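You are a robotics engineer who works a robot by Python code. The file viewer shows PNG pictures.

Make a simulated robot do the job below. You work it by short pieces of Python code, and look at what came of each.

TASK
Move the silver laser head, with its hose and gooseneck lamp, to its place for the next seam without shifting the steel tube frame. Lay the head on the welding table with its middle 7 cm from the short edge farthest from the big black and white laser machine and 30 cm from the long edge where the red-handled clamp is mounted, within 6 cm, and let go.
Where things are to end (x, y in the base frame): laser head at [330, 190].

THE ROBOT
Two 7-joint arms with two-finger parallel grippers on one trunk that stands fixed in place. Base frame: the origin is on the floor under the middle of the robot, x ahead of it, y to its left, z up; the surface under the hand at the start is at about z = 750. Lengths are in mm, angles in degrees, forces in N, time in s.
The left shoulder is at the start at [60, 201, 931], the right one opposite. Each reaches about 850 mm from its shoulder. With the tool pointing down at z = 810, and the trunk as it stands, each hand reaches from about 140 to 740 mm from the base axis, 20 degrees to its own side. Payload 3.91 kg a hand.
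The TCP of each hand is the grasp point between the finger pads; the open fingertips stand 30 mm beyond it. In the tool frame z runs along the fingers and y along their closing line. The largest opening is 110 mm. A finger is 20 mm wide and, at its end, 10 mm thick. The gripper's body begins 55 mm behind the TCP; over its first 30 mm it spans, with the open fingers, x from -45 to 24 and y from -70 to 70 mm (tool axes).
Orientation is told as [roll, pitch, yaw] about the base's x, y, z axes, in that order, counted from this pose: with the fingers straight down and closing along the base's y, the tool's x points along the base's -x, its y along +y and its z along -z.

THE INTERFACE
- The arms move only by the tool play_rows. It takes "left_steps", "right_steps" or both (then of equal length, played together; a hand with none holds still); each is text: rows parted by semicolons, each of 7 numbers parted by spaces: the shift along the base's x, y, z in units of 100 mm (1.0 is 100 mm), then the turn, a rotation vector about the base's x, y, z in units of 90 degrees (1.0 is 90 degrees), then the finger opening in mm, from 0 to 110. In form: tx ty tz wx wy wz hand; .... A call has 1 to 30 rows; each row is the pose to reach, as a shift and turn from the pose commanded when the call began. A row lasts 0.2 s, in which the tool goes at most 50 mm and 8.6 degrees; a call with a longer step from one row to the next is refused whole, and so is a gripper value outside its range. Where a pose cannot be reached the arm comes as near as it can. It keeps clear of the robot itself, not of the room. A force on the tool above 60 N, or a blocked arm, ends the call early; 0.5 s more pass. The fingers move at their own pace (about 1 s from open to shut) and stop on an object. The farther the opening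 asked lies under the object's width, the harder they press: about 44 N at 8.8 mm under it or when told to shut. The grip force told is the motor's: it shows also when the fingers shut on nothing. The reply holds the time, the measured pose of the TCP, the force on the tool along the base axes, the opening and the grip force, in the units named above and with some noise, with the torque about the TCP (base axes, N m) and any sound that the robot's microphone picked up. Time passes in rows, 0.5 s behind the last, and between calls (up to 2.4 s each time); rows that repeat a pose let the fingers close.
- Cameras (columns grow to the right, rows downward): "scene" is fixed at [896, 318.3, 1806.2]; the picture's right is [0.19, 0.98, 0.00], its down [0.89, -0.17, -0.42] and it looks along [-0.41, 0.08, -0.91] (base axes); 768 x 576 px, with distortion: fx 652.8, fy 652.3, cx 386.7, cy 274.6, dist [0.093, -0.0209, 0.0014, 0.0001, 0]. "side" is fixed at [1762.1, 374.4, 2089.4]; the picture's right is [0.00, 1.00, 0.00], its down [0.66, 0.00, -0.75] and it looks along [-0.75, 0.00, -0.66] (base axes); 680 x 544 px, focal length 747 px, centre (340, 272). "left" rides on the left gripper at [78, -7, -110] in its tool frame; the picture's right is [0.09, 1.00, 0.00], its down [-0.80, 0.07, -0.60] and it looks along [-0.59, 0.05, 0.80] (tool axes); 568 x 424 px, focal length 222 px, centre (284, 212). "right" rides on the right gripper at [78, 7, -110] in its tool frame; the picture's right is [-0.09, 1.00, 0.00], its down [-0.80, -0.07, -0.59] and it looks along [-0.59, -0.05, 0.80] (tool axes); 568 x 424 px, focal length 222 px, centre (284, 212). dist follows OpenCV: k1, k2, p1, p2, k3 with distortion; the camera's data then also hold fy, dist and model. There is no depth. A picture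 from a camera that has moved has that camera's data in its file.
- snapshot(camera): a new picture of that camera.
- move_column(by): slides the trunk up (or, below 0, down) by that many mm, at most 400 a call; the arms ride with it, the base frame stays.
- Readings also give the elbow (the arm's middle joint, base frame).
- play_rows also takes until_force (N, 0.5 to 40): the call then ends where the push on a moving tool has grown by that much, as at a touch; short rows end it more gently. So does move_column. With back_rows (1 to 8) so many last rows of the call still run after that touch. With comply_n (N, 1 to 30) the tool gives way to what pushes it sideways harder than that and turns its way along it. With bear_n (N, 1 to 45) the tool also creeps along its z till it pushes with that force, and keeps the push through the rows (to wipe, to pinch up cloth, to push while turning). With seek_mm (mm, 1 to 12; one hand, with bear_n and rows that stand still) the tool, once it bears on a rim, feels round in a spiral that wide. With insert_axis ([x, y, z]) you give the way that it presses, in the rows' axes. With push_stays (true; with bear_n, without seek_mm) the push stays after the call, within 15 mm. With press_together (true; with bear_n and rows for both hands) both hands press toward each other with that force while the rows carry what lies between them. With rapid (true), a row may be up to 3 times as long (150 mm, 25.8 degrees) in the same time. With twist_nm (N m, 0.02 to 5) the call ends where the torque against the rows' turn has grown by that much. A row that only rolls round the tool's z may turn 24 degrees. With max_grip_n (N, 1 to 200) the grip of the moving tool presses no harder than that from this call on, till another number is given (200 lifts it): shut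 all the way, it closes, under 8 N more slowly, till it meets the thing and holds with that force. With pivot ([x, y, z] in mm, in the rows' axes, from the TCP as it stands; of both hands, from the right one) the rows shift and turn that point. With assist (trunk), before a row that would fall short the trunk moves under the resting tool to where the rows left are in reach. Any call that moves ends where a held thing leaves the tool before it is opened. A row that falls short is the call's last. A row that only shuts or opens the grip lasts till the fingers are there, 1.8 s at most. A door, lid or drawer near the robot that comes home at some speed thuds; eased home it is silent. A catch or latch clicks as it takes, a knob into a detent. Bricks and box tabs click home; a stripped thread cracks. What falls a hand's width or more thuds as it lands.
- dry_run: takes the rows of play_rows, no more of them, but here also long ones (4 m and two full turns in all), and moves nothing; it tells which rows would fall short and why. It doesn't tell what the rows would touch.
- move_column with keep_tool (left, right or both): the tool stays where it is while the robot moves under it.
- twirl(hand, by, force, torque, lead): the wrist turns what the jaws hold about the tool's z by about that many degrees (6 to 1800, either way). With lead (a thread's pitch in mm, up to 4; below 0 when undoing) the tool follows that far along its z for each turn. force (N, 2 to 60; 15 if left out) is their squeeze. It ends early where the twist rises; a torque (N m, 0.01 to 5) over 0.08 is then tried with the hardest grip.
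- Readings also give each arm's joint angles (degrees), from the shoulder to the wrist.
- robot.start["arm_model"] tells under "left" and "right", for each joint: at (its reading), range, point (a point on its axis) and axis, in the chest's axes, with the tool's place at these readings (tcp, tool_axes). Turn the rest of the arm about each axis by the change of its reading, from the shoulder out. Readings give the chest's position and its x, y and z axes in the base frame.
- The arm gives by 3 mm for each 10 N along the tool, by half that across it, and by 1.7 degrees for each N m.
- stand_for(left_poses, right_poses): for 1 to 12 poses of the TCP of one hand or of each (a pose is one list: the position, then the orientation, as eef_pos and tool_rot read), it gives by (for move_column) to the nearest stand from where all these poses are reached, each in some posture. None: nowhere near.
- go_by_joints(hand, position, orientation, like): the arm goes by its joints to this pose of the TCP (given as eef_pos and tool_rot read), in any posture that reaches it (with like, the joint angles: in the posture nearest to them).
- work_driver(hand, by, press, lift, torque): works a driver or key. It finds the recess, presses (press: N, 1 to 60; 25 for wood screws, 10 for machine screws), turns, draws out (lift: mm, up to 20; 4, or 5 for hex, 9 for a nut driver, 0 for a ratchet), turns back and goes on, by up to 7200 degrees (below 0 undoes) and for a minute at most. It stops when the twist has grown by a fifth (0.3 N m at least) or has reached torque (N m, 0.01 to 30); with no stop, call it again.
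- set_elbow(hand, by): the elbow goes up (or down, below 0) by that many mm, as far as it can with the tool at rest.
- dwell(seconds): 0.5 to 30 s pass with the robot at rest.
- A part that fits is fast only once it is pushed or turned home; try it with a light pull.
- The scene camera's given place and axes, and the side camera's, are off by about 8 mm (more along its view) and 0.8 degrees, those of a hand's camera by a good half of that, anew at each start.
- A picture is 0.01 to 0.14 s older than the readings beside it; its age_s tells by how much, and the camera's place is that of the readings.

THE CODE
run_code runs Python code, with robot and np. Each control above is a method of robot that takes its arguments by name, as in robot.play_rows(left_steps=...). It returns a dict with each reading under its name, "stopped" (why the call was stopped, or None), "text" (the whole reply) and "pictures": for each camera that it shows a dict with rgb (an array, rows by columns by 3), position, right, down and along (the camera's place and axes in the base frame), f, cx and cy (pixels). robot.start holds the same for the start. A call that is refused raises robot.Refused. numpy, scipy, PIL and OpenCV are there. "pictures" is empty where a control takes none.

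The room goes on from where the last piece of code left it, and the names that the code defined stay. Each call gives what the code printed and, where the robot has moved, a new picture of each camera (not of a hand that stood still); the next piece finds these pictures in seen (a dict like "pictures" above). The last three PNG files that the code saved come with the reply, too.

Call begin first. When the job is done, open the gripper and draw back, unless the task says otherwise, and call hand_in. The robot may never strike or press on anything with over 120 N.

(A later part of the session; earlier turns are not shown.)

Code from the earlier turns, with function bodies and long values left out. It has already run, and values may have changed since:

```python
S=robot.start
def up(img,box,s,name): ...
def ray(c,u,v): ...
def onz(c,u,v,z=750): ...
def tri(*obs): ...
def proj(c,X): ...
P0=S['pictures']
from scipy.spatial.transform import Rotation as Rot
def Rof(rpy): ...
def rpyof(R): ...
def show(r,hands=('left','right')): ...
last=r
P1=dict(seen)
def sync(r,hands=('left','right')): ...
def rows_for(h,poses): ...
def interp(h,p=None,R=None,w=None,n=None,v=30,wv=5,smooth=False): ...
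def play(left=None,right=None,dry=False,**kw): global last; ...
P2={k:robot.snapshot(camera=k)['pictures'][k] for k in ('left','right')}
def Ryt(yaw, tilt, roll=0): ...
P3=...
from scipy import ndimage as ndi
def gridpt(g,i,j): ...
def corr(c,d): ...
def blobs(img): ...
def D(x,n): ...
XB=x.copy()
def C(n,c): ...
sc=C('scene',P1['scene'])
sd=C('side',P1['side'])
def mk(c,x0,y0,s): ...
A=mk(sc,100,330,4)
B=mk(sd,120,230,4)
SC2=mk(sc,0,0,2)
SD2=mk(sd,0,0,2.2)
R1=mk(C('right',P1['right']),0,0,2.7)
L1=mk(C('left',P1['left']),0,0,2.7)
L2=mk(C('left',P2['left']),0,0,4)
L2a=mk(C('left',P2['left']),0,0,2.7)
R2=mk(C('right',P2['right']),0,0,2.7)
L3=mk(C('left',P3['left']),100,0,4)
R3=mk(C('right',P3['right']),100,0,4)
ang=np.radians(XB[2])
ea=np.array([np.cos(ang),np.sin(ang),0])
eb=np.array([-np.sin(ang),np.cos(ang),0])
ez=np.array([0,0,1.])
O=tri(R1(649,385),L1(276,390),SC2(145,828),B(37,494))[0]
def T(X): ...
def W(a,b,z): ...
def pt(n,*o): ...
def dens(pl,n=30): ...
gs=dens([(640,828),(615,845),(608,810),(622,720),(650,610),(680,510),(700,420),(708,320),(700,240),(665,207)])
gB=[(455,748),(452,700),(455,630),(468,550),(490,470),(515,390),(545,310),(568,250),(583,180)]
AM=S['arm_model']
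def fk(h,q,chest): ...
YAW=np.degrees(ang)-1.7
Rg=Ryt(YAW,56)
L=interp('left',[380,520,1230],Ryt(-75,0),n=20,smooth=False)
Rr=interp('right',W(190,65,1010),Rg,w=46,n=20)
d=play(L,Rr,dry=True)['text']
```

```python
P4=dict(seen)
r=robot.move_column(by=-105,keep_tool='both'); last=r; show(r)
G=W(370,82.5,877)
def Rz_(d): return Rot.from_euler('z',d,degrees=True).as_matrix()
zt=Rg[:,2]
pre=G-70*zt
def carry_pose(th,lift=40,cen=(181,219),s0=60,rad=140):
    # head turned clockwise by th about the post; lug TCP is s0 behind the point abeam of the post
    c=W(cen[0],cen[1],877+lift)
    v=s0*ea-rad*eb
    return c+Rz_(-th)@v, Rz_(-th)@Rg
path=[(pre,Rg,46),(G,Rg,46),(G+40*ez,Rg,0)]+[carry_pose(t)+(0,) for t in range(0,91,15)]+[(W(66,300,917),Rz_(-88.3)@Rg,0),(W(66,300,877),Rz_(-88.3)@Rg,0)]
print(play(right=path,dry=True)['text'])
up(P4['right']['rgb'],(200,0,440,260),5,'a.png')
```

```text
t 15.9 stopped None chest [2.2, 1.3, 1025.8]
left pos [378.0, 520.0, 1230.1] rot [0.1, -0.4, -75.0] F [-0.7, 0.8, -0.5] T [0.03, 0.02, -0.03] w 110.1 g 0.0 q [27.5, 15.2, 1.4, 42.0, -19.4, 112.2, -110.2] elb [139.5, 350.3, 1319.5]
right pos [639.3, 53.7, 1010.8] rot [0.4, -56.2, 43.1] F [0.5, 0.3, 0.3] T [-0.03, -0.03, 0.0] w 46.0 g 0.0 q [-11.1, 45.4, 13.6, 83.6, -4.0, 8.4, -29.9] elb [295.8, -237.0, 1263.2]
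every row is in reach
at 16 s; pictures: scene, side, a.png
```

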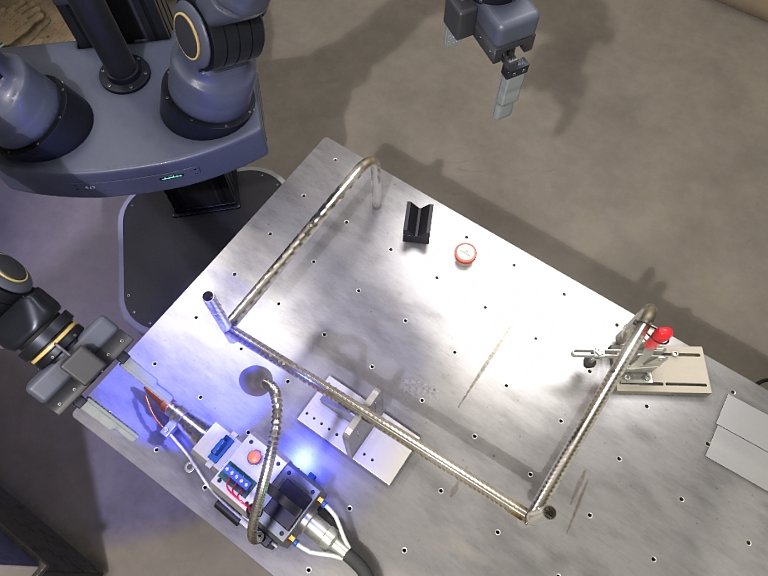

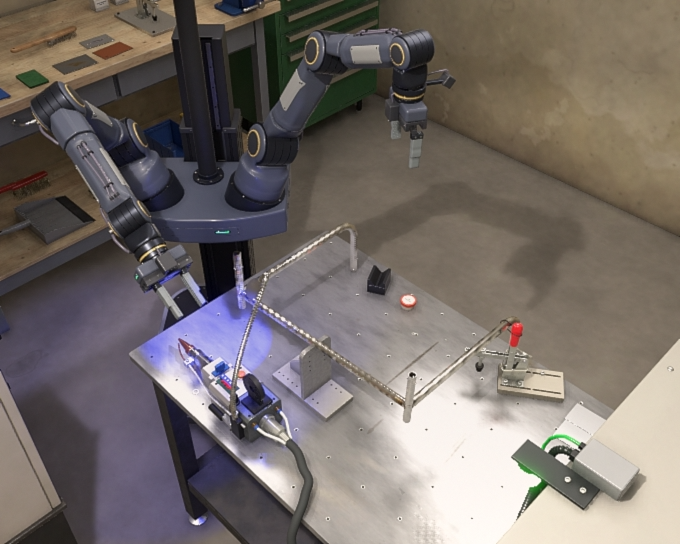

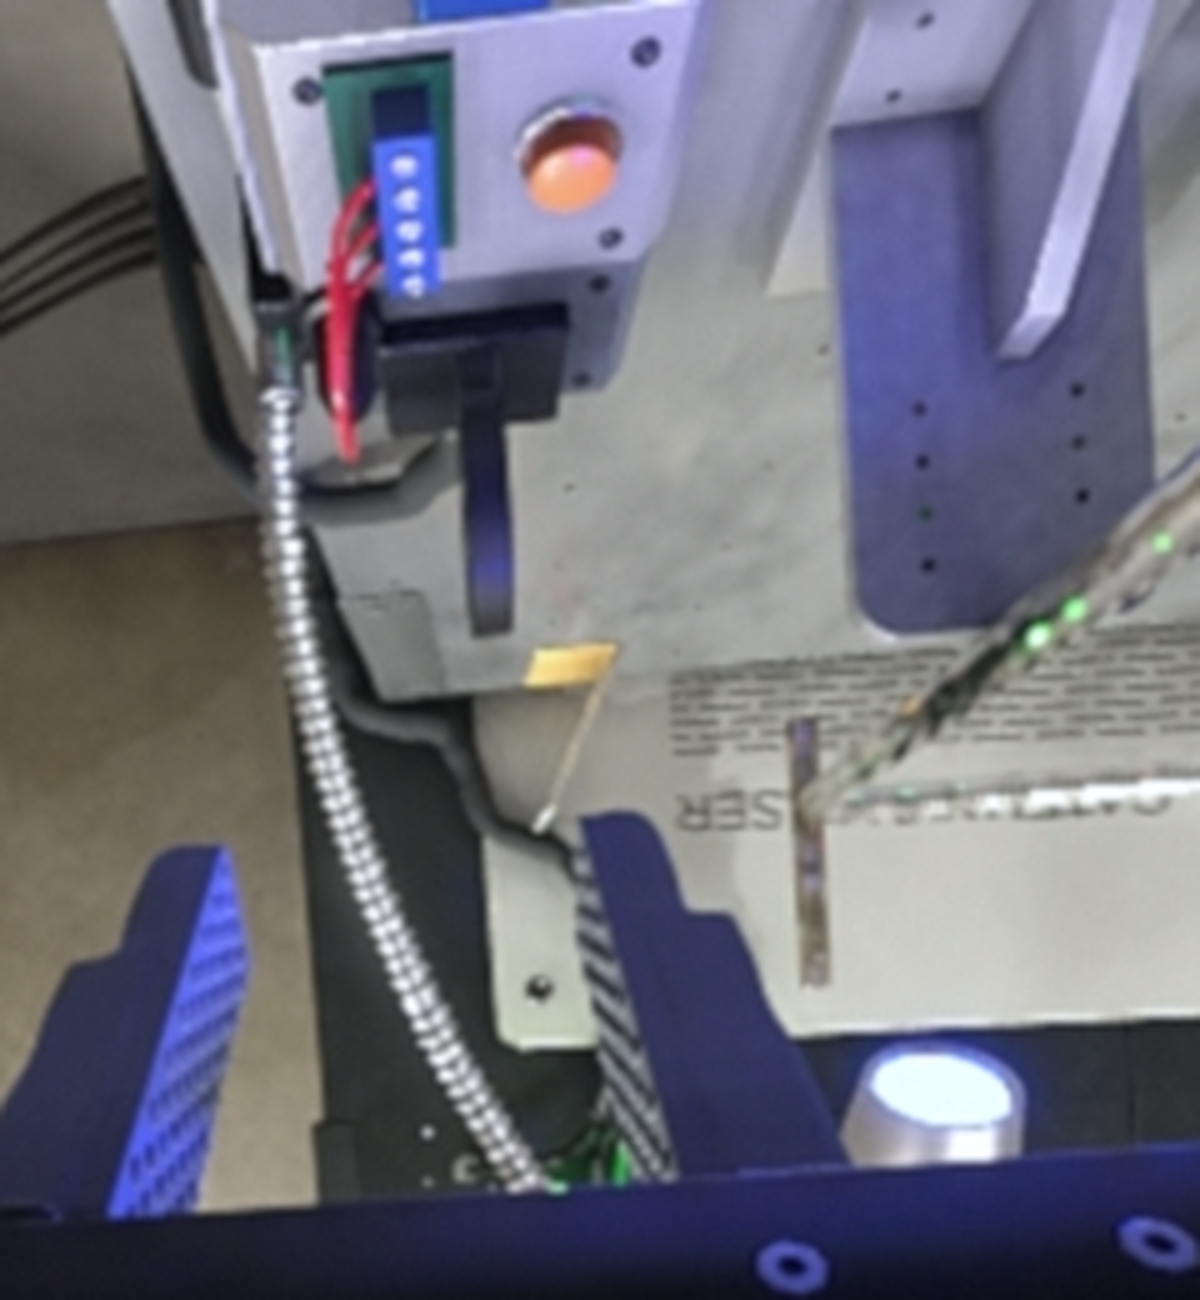

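```python
r=play(right=interp('right',G-75*zt,Rg,w=40,v=15),until_force=8); show(r,('right',)); print(T(r['right_eef_pos']))
robot.dwell(seconds=0.5)
P5={k:robot.snapshot(camera=k)['pictures'][k] for k in ('right','scene','side')}
up(P5['right']['rgb'],(180,0,420,260),4,'a.png')
up(P5['scene']['rgb'],(40,260,400,576),3.5,'b.png')
up(P5['side']['rgb'],(100,220,340,470),4.5,'c.png')
```

```text
t 22.4 stopped None chest [2.5, 1.7, 1025.8]
right pos [708.9, 150.9, 920.5] rot [0.4, -56.2, 42.9] F [0.7, 0.6, -0.2] T [0.0, 0.03, -0.01] w 39.9 g 0.0 q [-19.0, 70.7, 9.1, 55.9, -4.5, 10.1, -27.9] elb [365.3, -140.0, 1168.6]
[306.9  85.6 920.5]
at 23 s; pictures: scene, right, side, a.png, b.png, c.png
```

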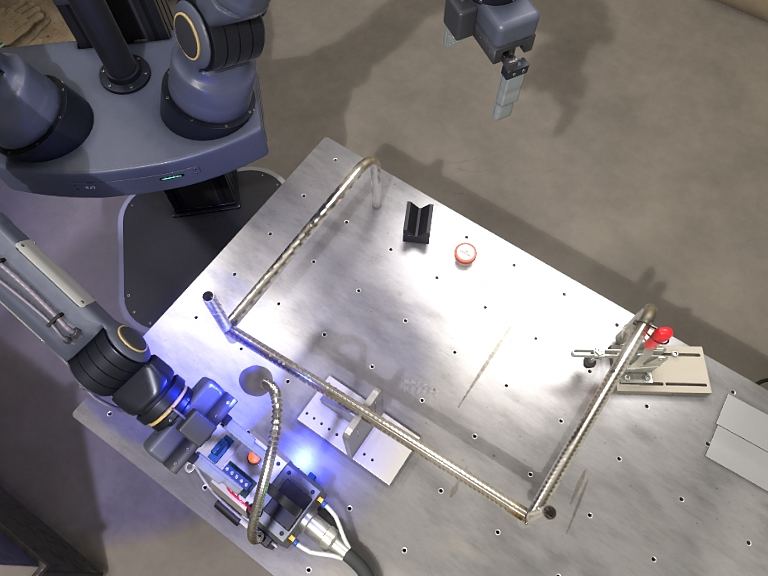

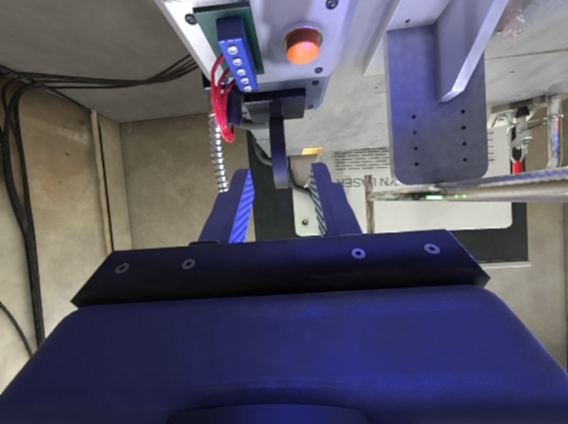

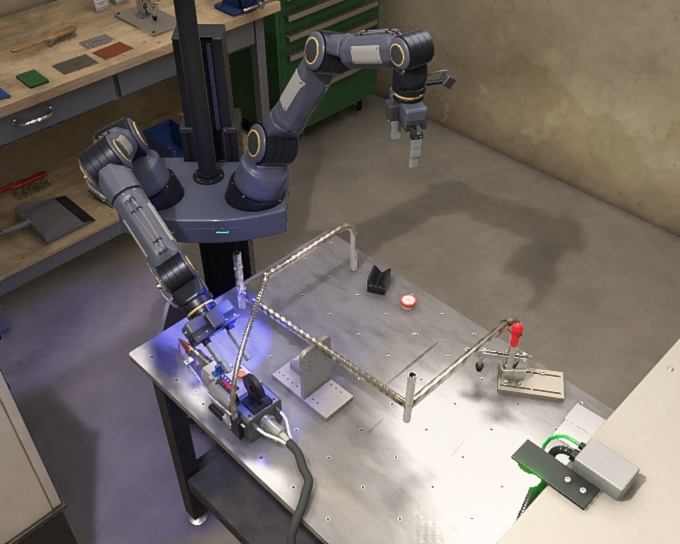

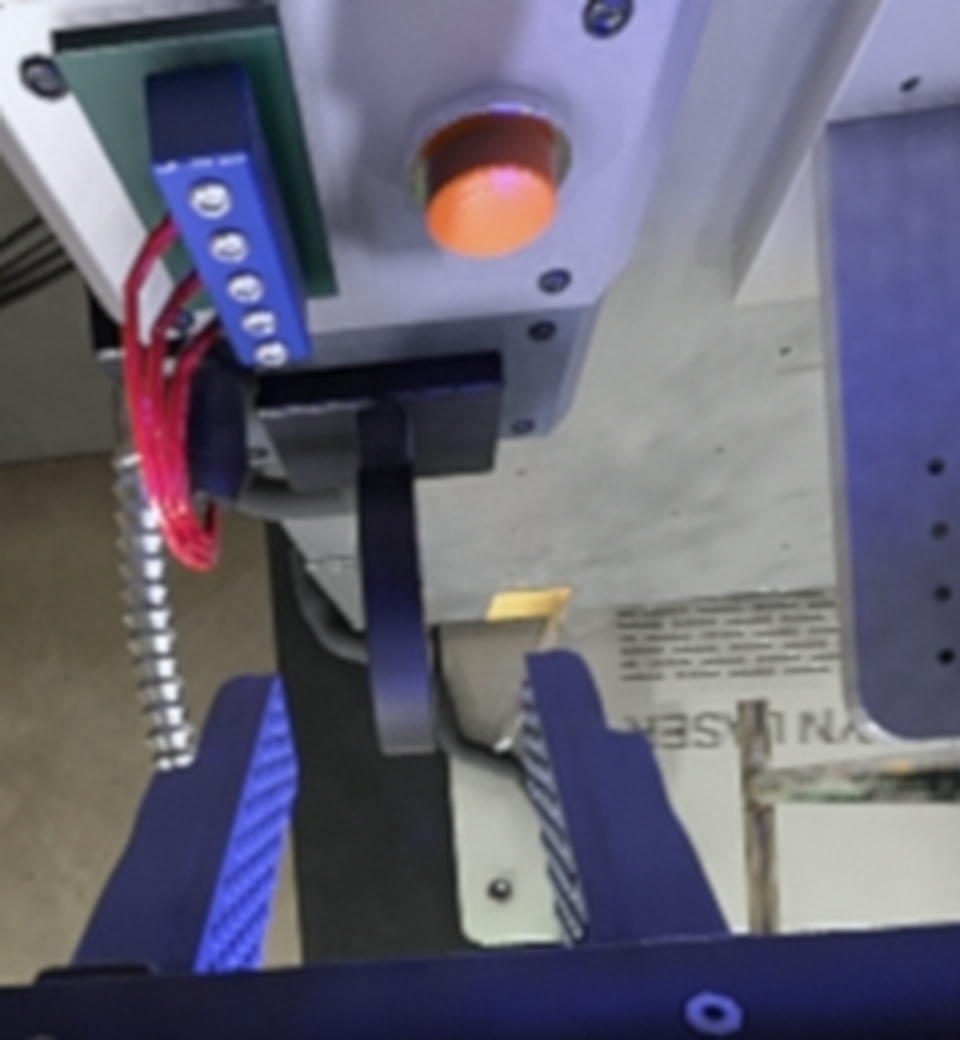

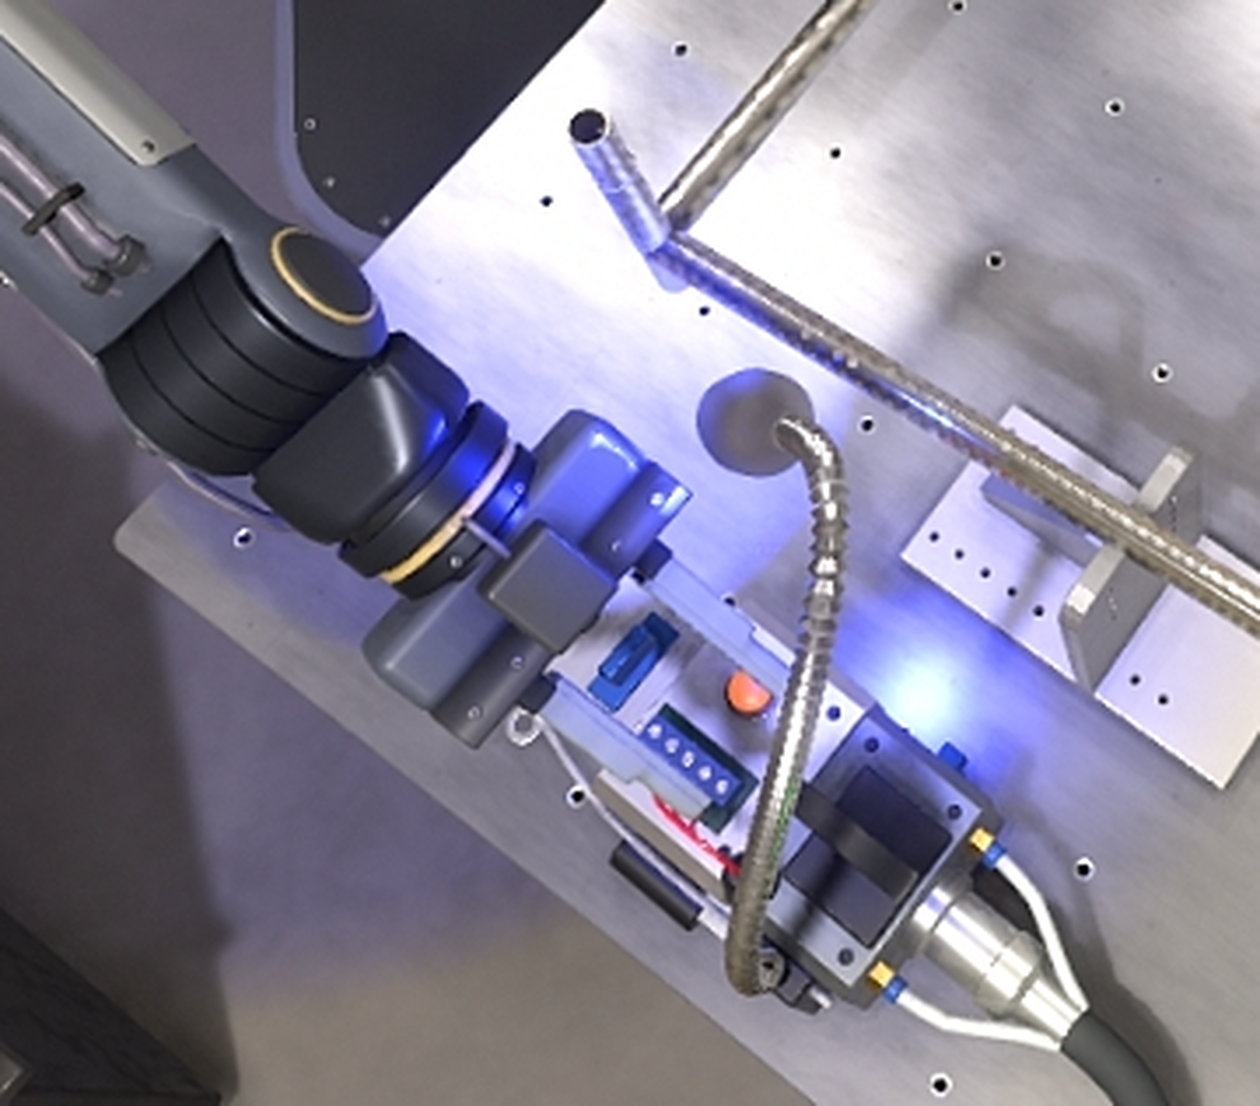

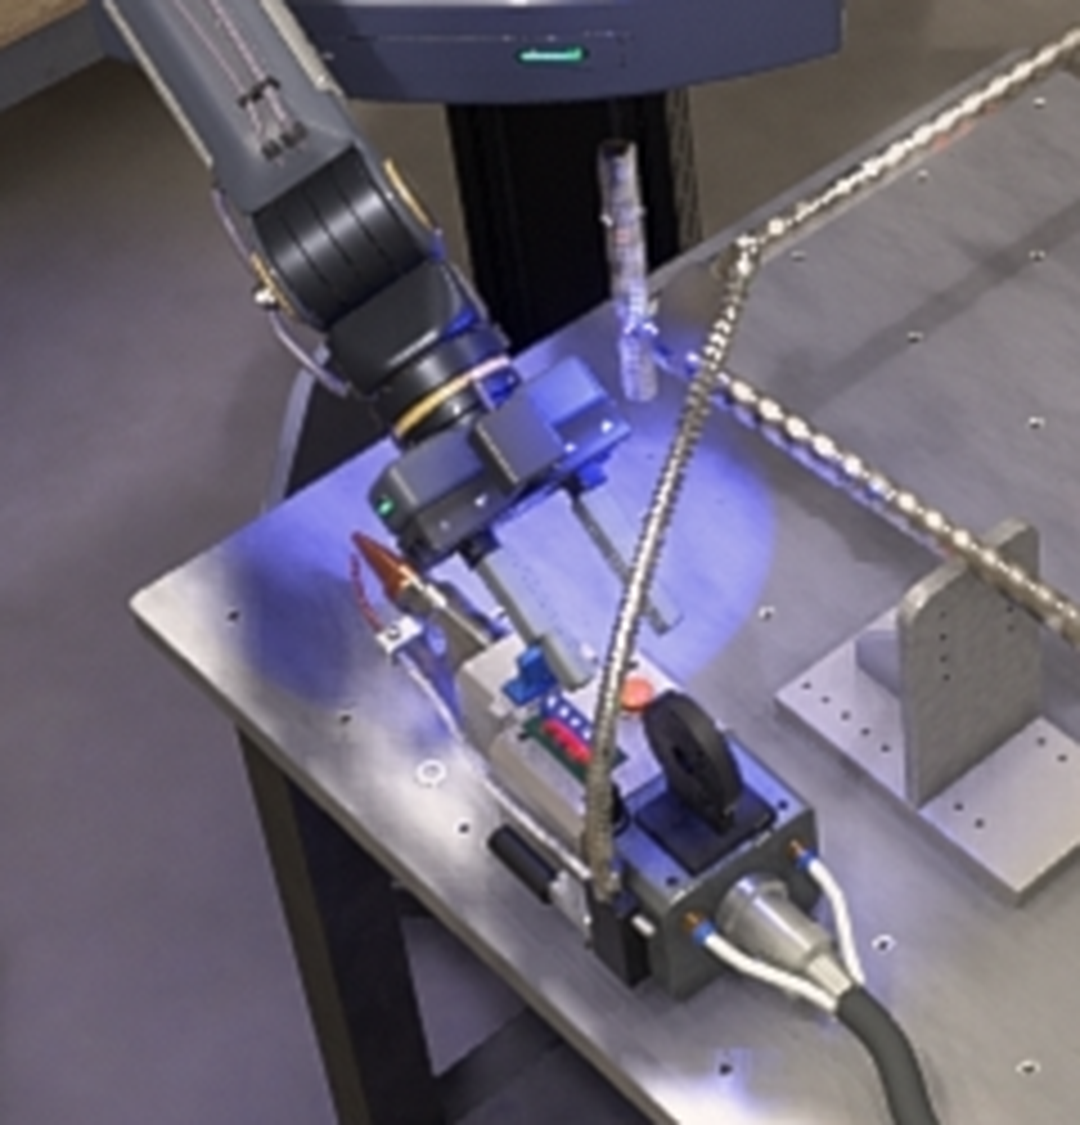

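```python
G2=G+3*zt-0.7*eb
r=play(right=interp('right',G2,Rg,w=36,v=8),until_force=6); show(r,('right',)); print(T(r['right_eef_pos']))
r=robot.dwell(seconds=0.8); show(r,('right',))
P6={k:robot.snapshot(camera=k)['pictures'][k] for k in ('right','scene','side')}
up(P6['right']['rgb'],(160,0,420,280),4,'a.png')
up(P6['scene']['rgb'],(40,260,400,576),3.5,'b.png')
up(P6['side']['rgb'],(100,220,340,470),4.5,'c.png')
```

```text
t 26.6 stopped None chest [2.1, 2.1, 1025.8]
right pos [758.6, 193.7, 875.7] rot [0.4, -56.0, 43.0] F [0.7, 0.4, -0.6] T [-0.01, 0.02, 0.02] w 36.1 g 0.2 q [-21.4, 90.6, 10.7, 23.2, -4.7, 22.9, -29.9] elb [373.3, -83.0, 1063.9]
[372.3  80.8 875.7]
t 27.4 stopped None chest [2.1, 2.1, 1025.8]
right pos [759.1, 194.0, 875.9] rot [0.4, -56.0, 43.0] F [0.0, 0.0, 0.5] T [-0.02, 0.0, 0.01] w 36.1 g 0.0 q [-21.4, 90.8, 10.7, 22.7, -4.7, 23.1, -29.9] elb [372.9, -82.4, 1065.7]
at 27 s; pictures: scene, right, side, a.png, b.png, c.png
```

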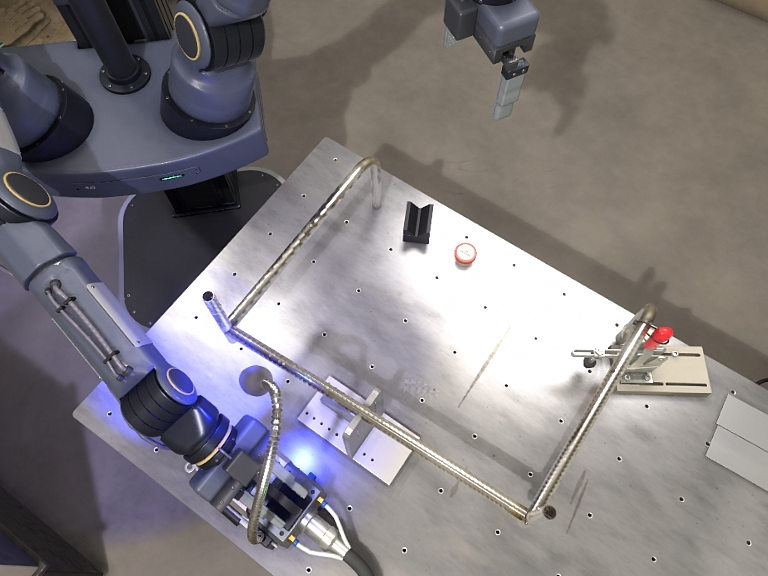

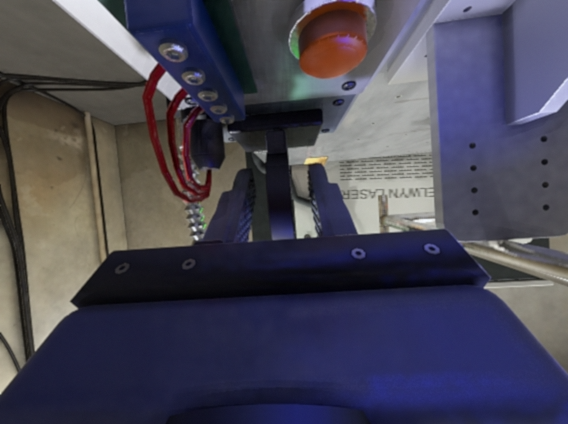

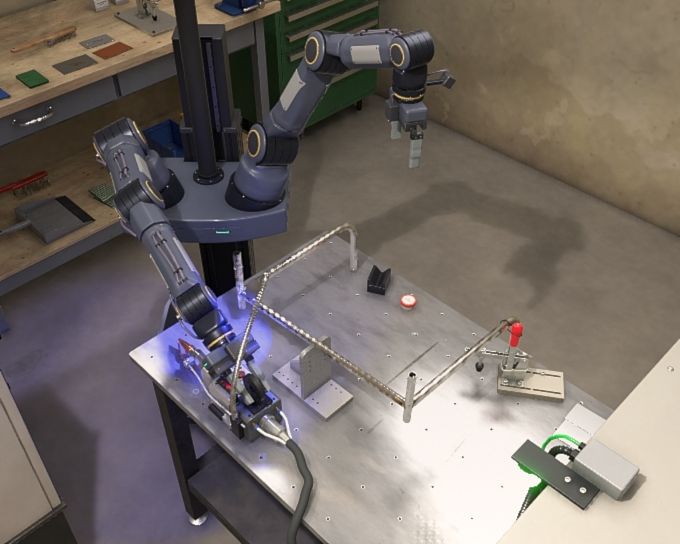

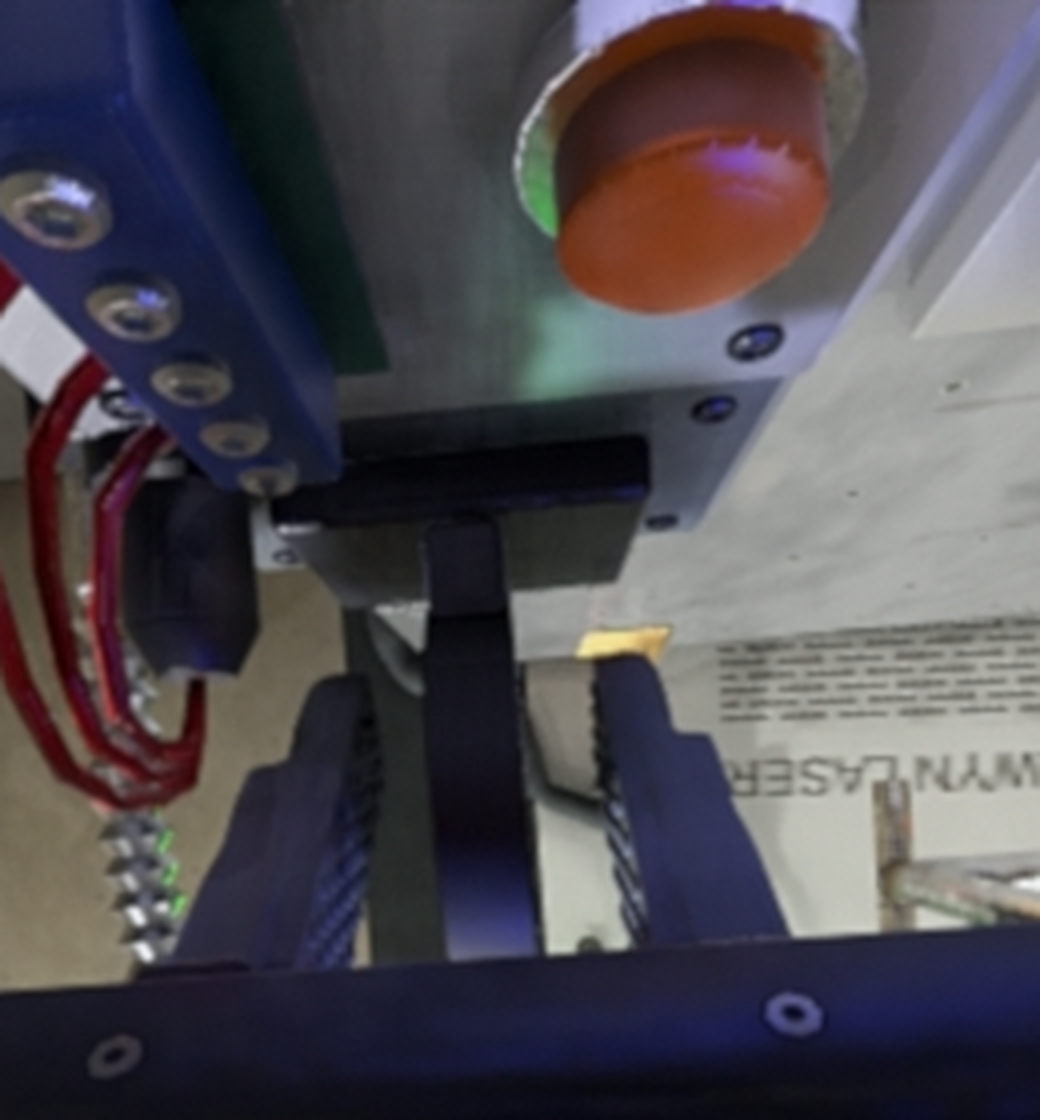

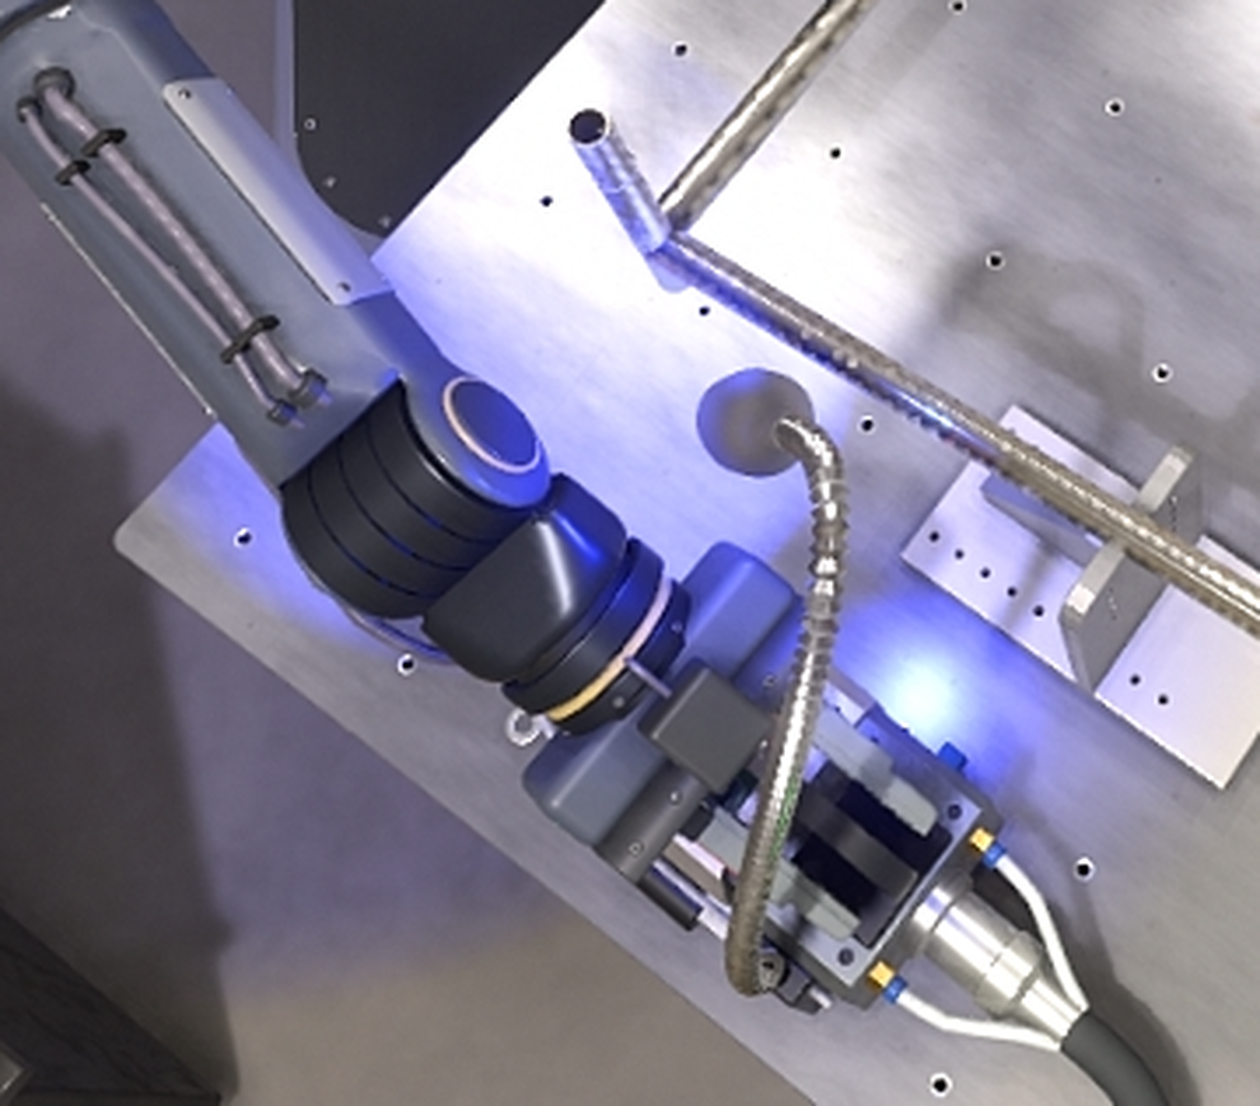

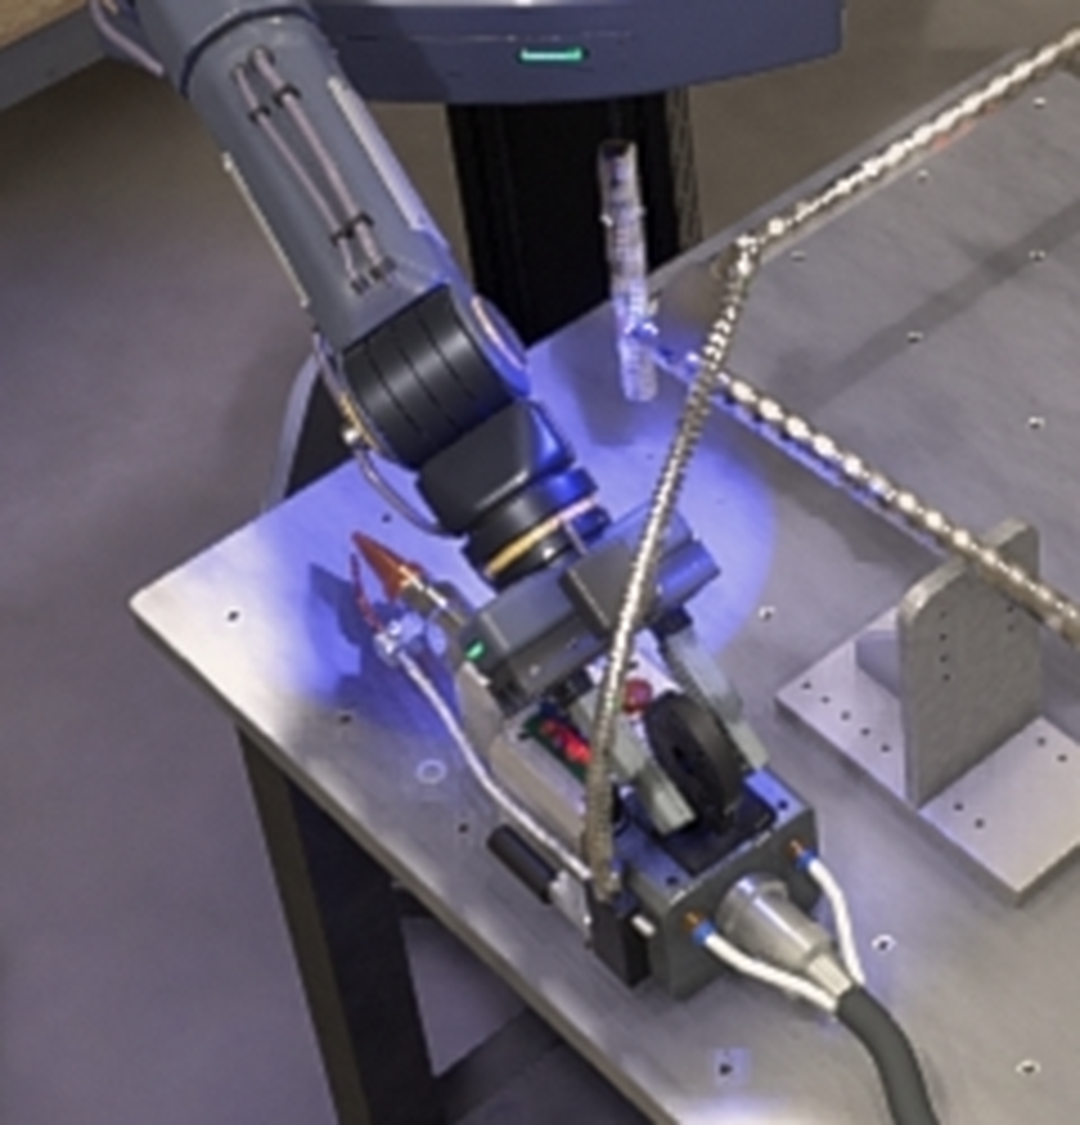

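```python
def ft(r):
    F=np.array(r['right_force']);M=np.array(r['right_ft_torque']);R=Rof(r['right_tool_rot'])
    side=R[:,1]; fwd=np.cross(side,ez)
    print('t %.1f'%r['t'],'tab',T(r['right_eef_pos']),'rot',r['right_tool_rot'],'F(back,right,z)',np.round([F@fwd,F@side,F[2]],1),'M',np.round([M@fwd,M@side,M[2]],2),'w',r['right_width'],'g',r['right_gripper_force'],r['stopped'])
r=play(right=interp('right',w=0,n=1)); ft(r)
r=robot.dwell(seconds=1); ft(r)
Pg=robot.snapshot(camera='right')['pictures']['right']
for dz in (4,8,13):
    r=play(right=interp('right',G2+dz*ez,n=3)); r=robot.dwell(seconds=0.6); ft(r)
```

```text
t 28.4 tab [374.1  83.1 875.1] rot [0.0, -55.9, 43.1] F(back,right,z) [-0.3  1.8  0.5] M [-0.08 -0.05 -0.09] w 12.0 g 44.3 None
t 29.4 tab [374.2  82.8 875.1] rot [0.0, -55.9, 42.9] F(back,right,z) [-0.5  1.5 -1. ] M [-0.13 -0.77  0.15] w 12.1 g 44.3 None
t 30.7 tab [373.7  82.  876.4] rot [0.0, -55.9, 43.1] F(back,right,z) [-4.2  0.  -8.6] M [-0.15 -0.71 -0.21] w 12.0 g 44.0 None
t 32.2 tab [375.4  81.7 878. ] rot [0.0, -56.9, 43.1] F(back,right,z) [ -2.1  -0.5 -20.7] M [-0.13 -0.64 -0.15] w 12.0 g 44.1 None
t 33.7 tab [375.   81.3 881.5] rot [0.2, -56.8, 42.8] F(back,right,z) [  0.6  -0.4 -22.4] M [-0.07 -0.59 -0.22] w 12.1 g 44.0 None
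at 34 s; pictures: scene, right, side
```

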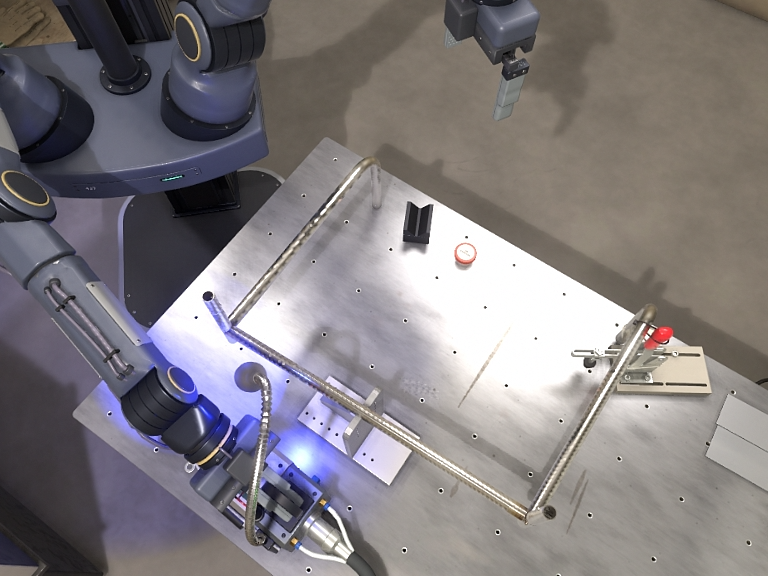

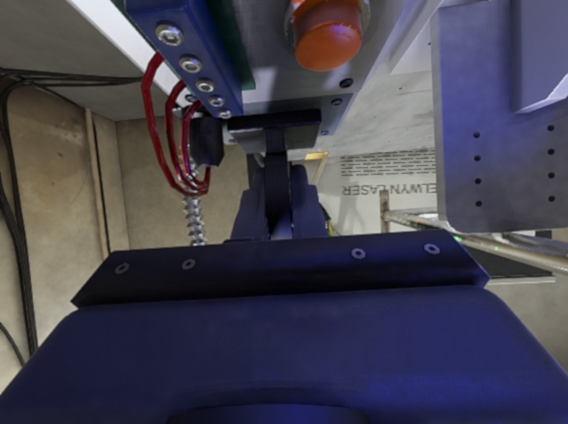

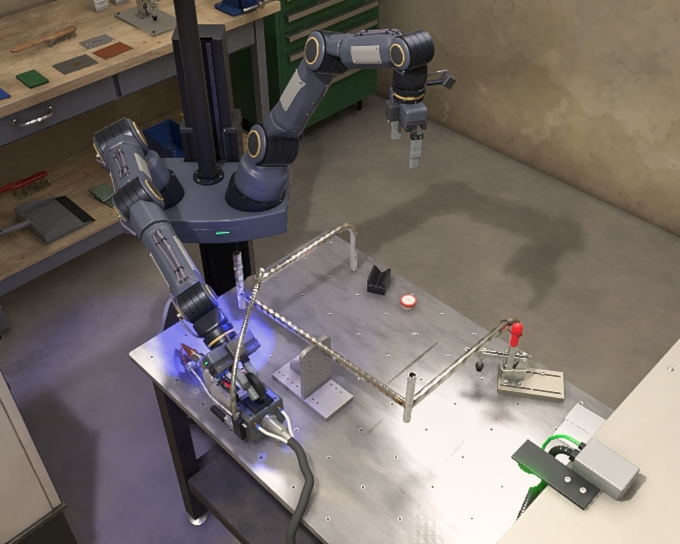

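```python
def btn(img):
    a=img[:130,240:420].astype(int); m=(a[...,0]>70)&(a[...,0]>1.6*a[...,1])&(a[...,0]>1.8*a[...,2])
    lab,n=ndi.label(m); 
    if n==0: return None
    k=np.bincount(lab.ravel())[1:].argmax()+1; v,u=np.nonzero(lab==k); return (round(u.mean()+240,1),round(v.mean(),1),int(v.max()),len(u))
print(btn(P6['right']['rgb']),btn(Pg['rgb']),btn(seen['right']['rgb']))
for dz in (18,24):
    r=play(right=interp('right',G2+dz*ez,n=3)); r=robot.dwell(seconds=0.8); ft(r)
    Pn=robot.snapshot(camera='right')['pictures']['right']; print(btn(Pn['rgb']))
P7={k:robot.snapshot(camera=k)['pictures'][k] for k in ('scene','side')}
up(P7['scene']['rgb'],(40,260,400,576),3.5,'b.png')
up(P7['side']['rgb'],(100,220,340,470),4.5,'c.png')
```

```text
(np.float64(331.0), np.float64(54.6), 76, 2054) (np.float64(328.1), np.float64(54.0), 76, 2108) (np.float64(325.8), np.float64(46.0), 69, 2163)
t 35.6 tab [373.2  83.2 890.9] rot [0.3, -56.3, 43.0] F(back,right,z) [  0.1  -0.1 -24.2] M [ 0.01 -0.62 -0.22] w 12.1 g 44.1 None
(np.float64(326.2), np.float64(38.4), 64, 2343)
t 38.3 tab [371.4  82.3 901.2] rot [0.4, -55.5, 43.0] F(back,right,z) [ -0.3  -1.1 -25.1] M [ 0.02 -0.54 -0.14] w 12.0 g 43.8 None
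(np.float64(324.1), np.float64(38.2), 63, 2226)
at 38 s; pictures: scene, right, side, b.png, c.png
```

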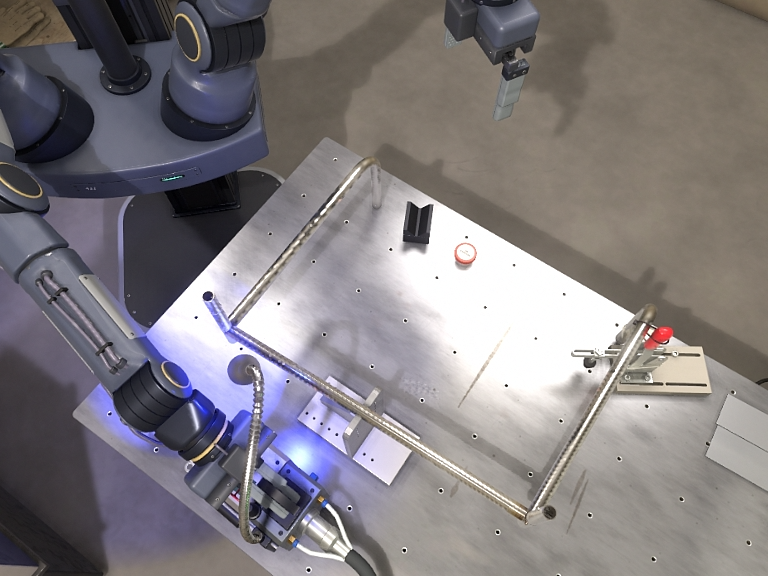

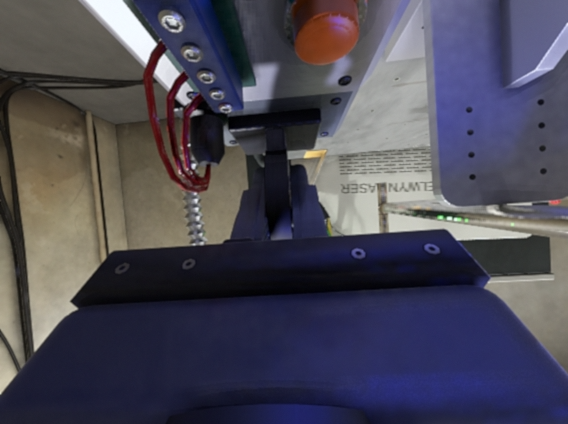

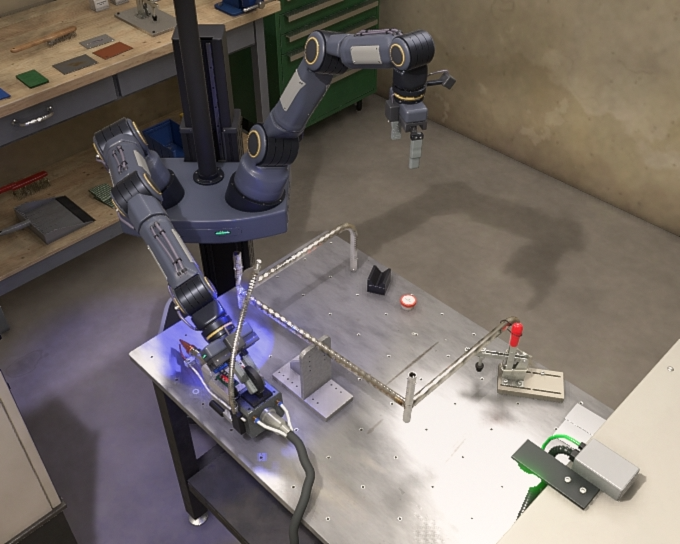

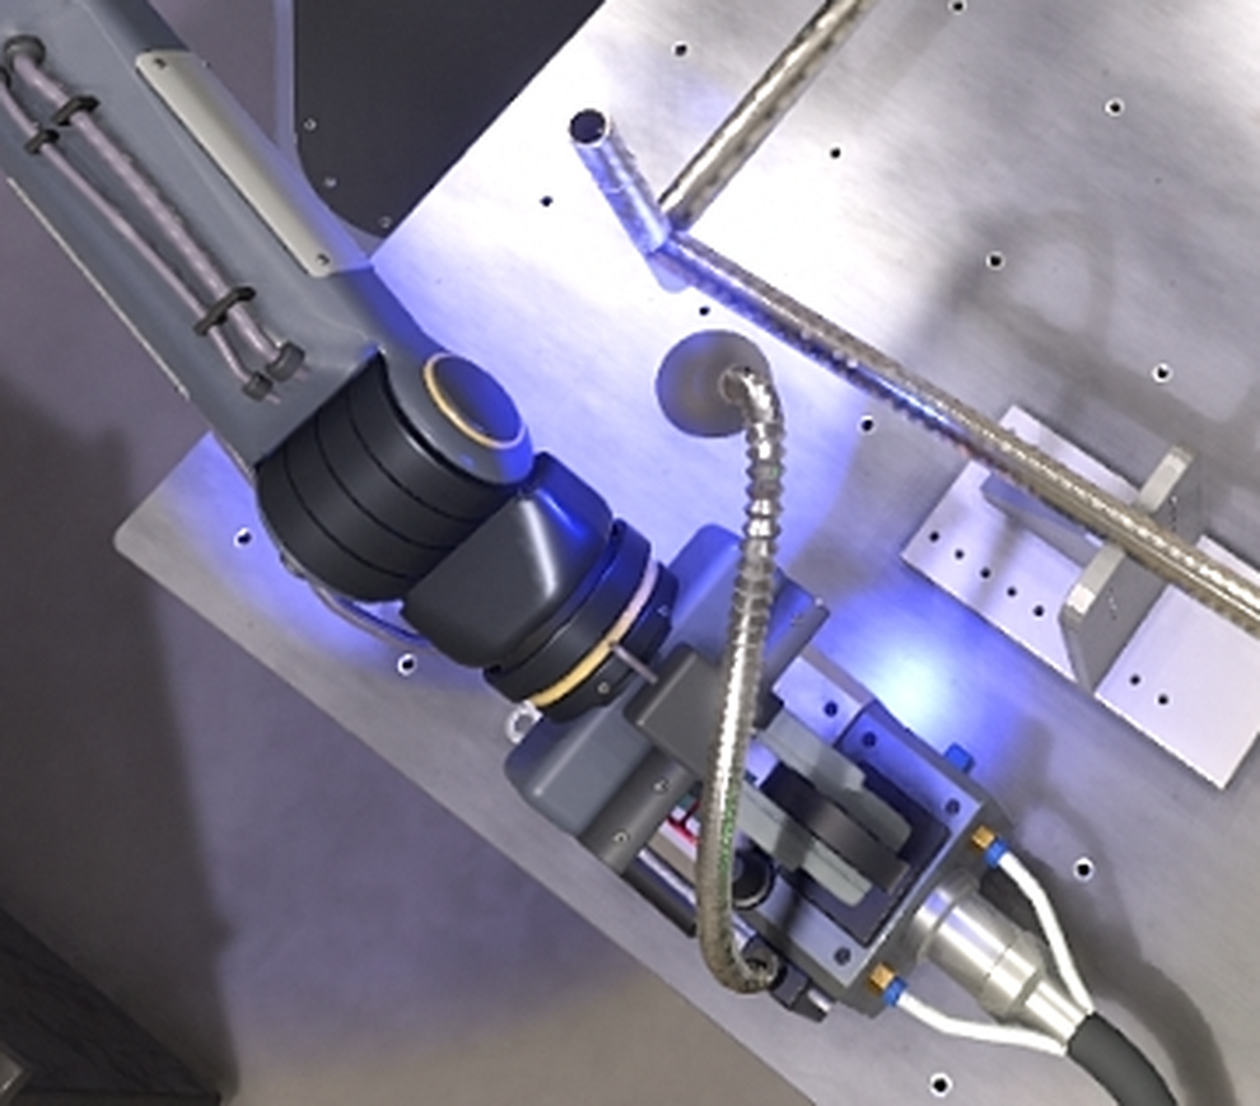

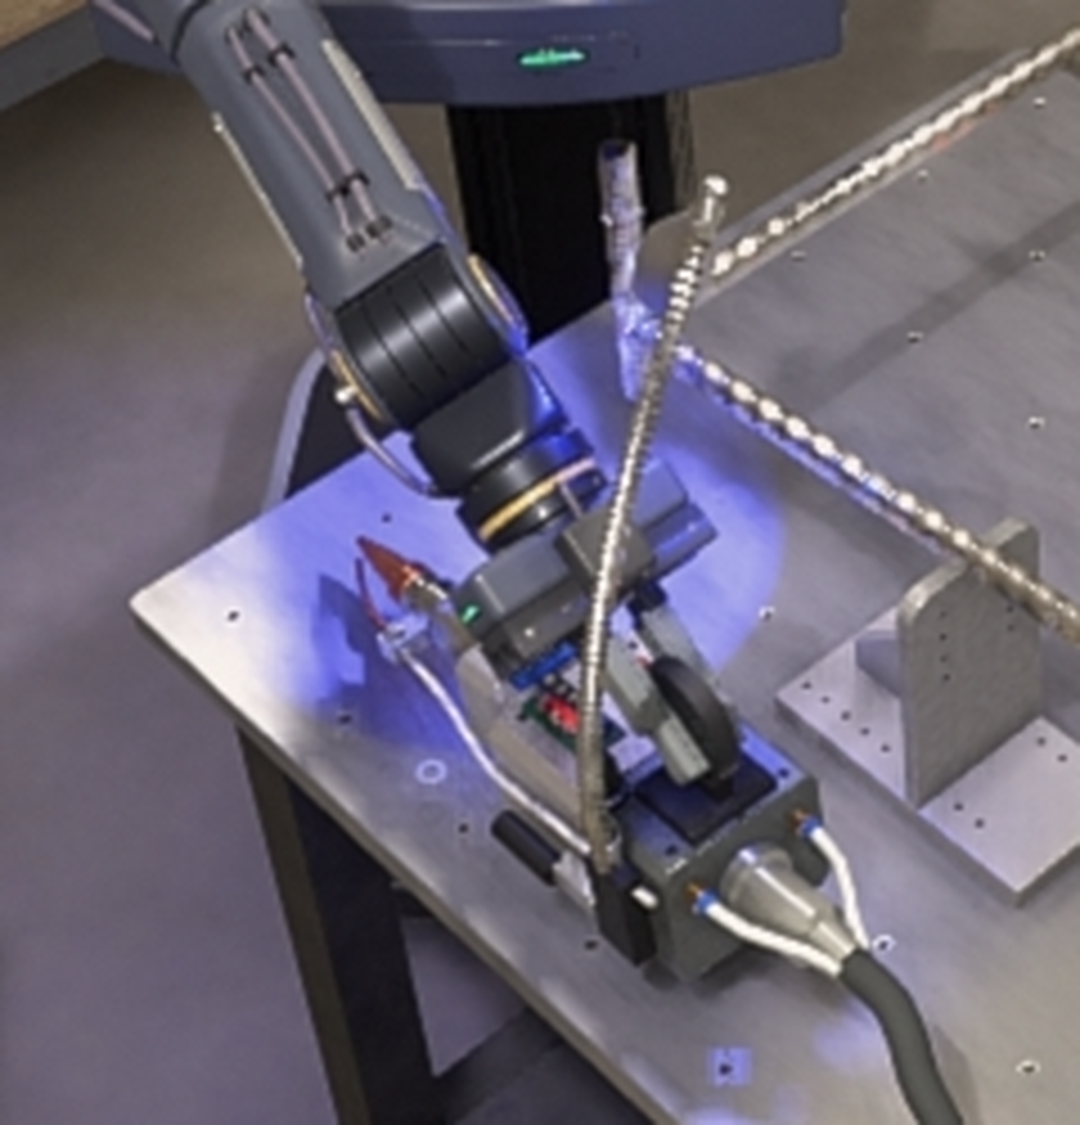

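```python
A7=mk(C('scene',P7['scene']),40,260,3.5); B7=mk(C('side',P7['side']),100,220,4.5)
pt('hose root',A7(1078,1032),B7(852,963)); pt('lamp top',A7(735,378),B7(714,186)); pt('screw RR',A7(952,806),B7(783,773)); pt('screw RL',A7(842,955),B7(672,849))
print('old lamp top',T(tri(A(665,207),B(583,180))[0]),'old root',T(tri(A(988,895),B(675,850))[0]))
for z in (780,790,800): print(T(onz(*B7(361,540),z)))
r=play(right=interp('right',G2+56*ez-10*ea,n=12,smooth=True)); r=robot.dwell(seconds=1); ft(r)
print(btn(robot.snapshot(camera='right')['pictures']['right']['rgb']))
```

```text
hose root [843.  274.9 825.8] tab [489.4  78.8 825.8] [0.3, 0.3]
lamp top [ 663.5  217.5 1137.1] tab [ 321.8  164.8 1137.1] [2.8, 2.8]
screw RR [756.1 239.6 854.3] tab [402.9 115.1 854.3] [0.1, 0.1]
screw RL [801.7 191.9 856. ] tab [401.6  49.1 856. ] [0.1, 0.1]
old lamp top [ 336.9  167.  1109.6] old root [485.   79.2 792. ]
[ 76.7  99.  780. ]
[ 85.4  94.3 790. ]
[ 94.1  89.7 800. ]
t 41.7 tab [361.9  82.  931.7] rot [0.8, -55.6, 42.7] F(back,right,z) [  0.5  -1.2 -24.9] M [ 0.04 -0.48 -0.08] w 12.0 g 43.8 None
(np.float64(325.2), np.float64(36.8), 63, 2295)
at 42 s; pictures: scene, right, side
```

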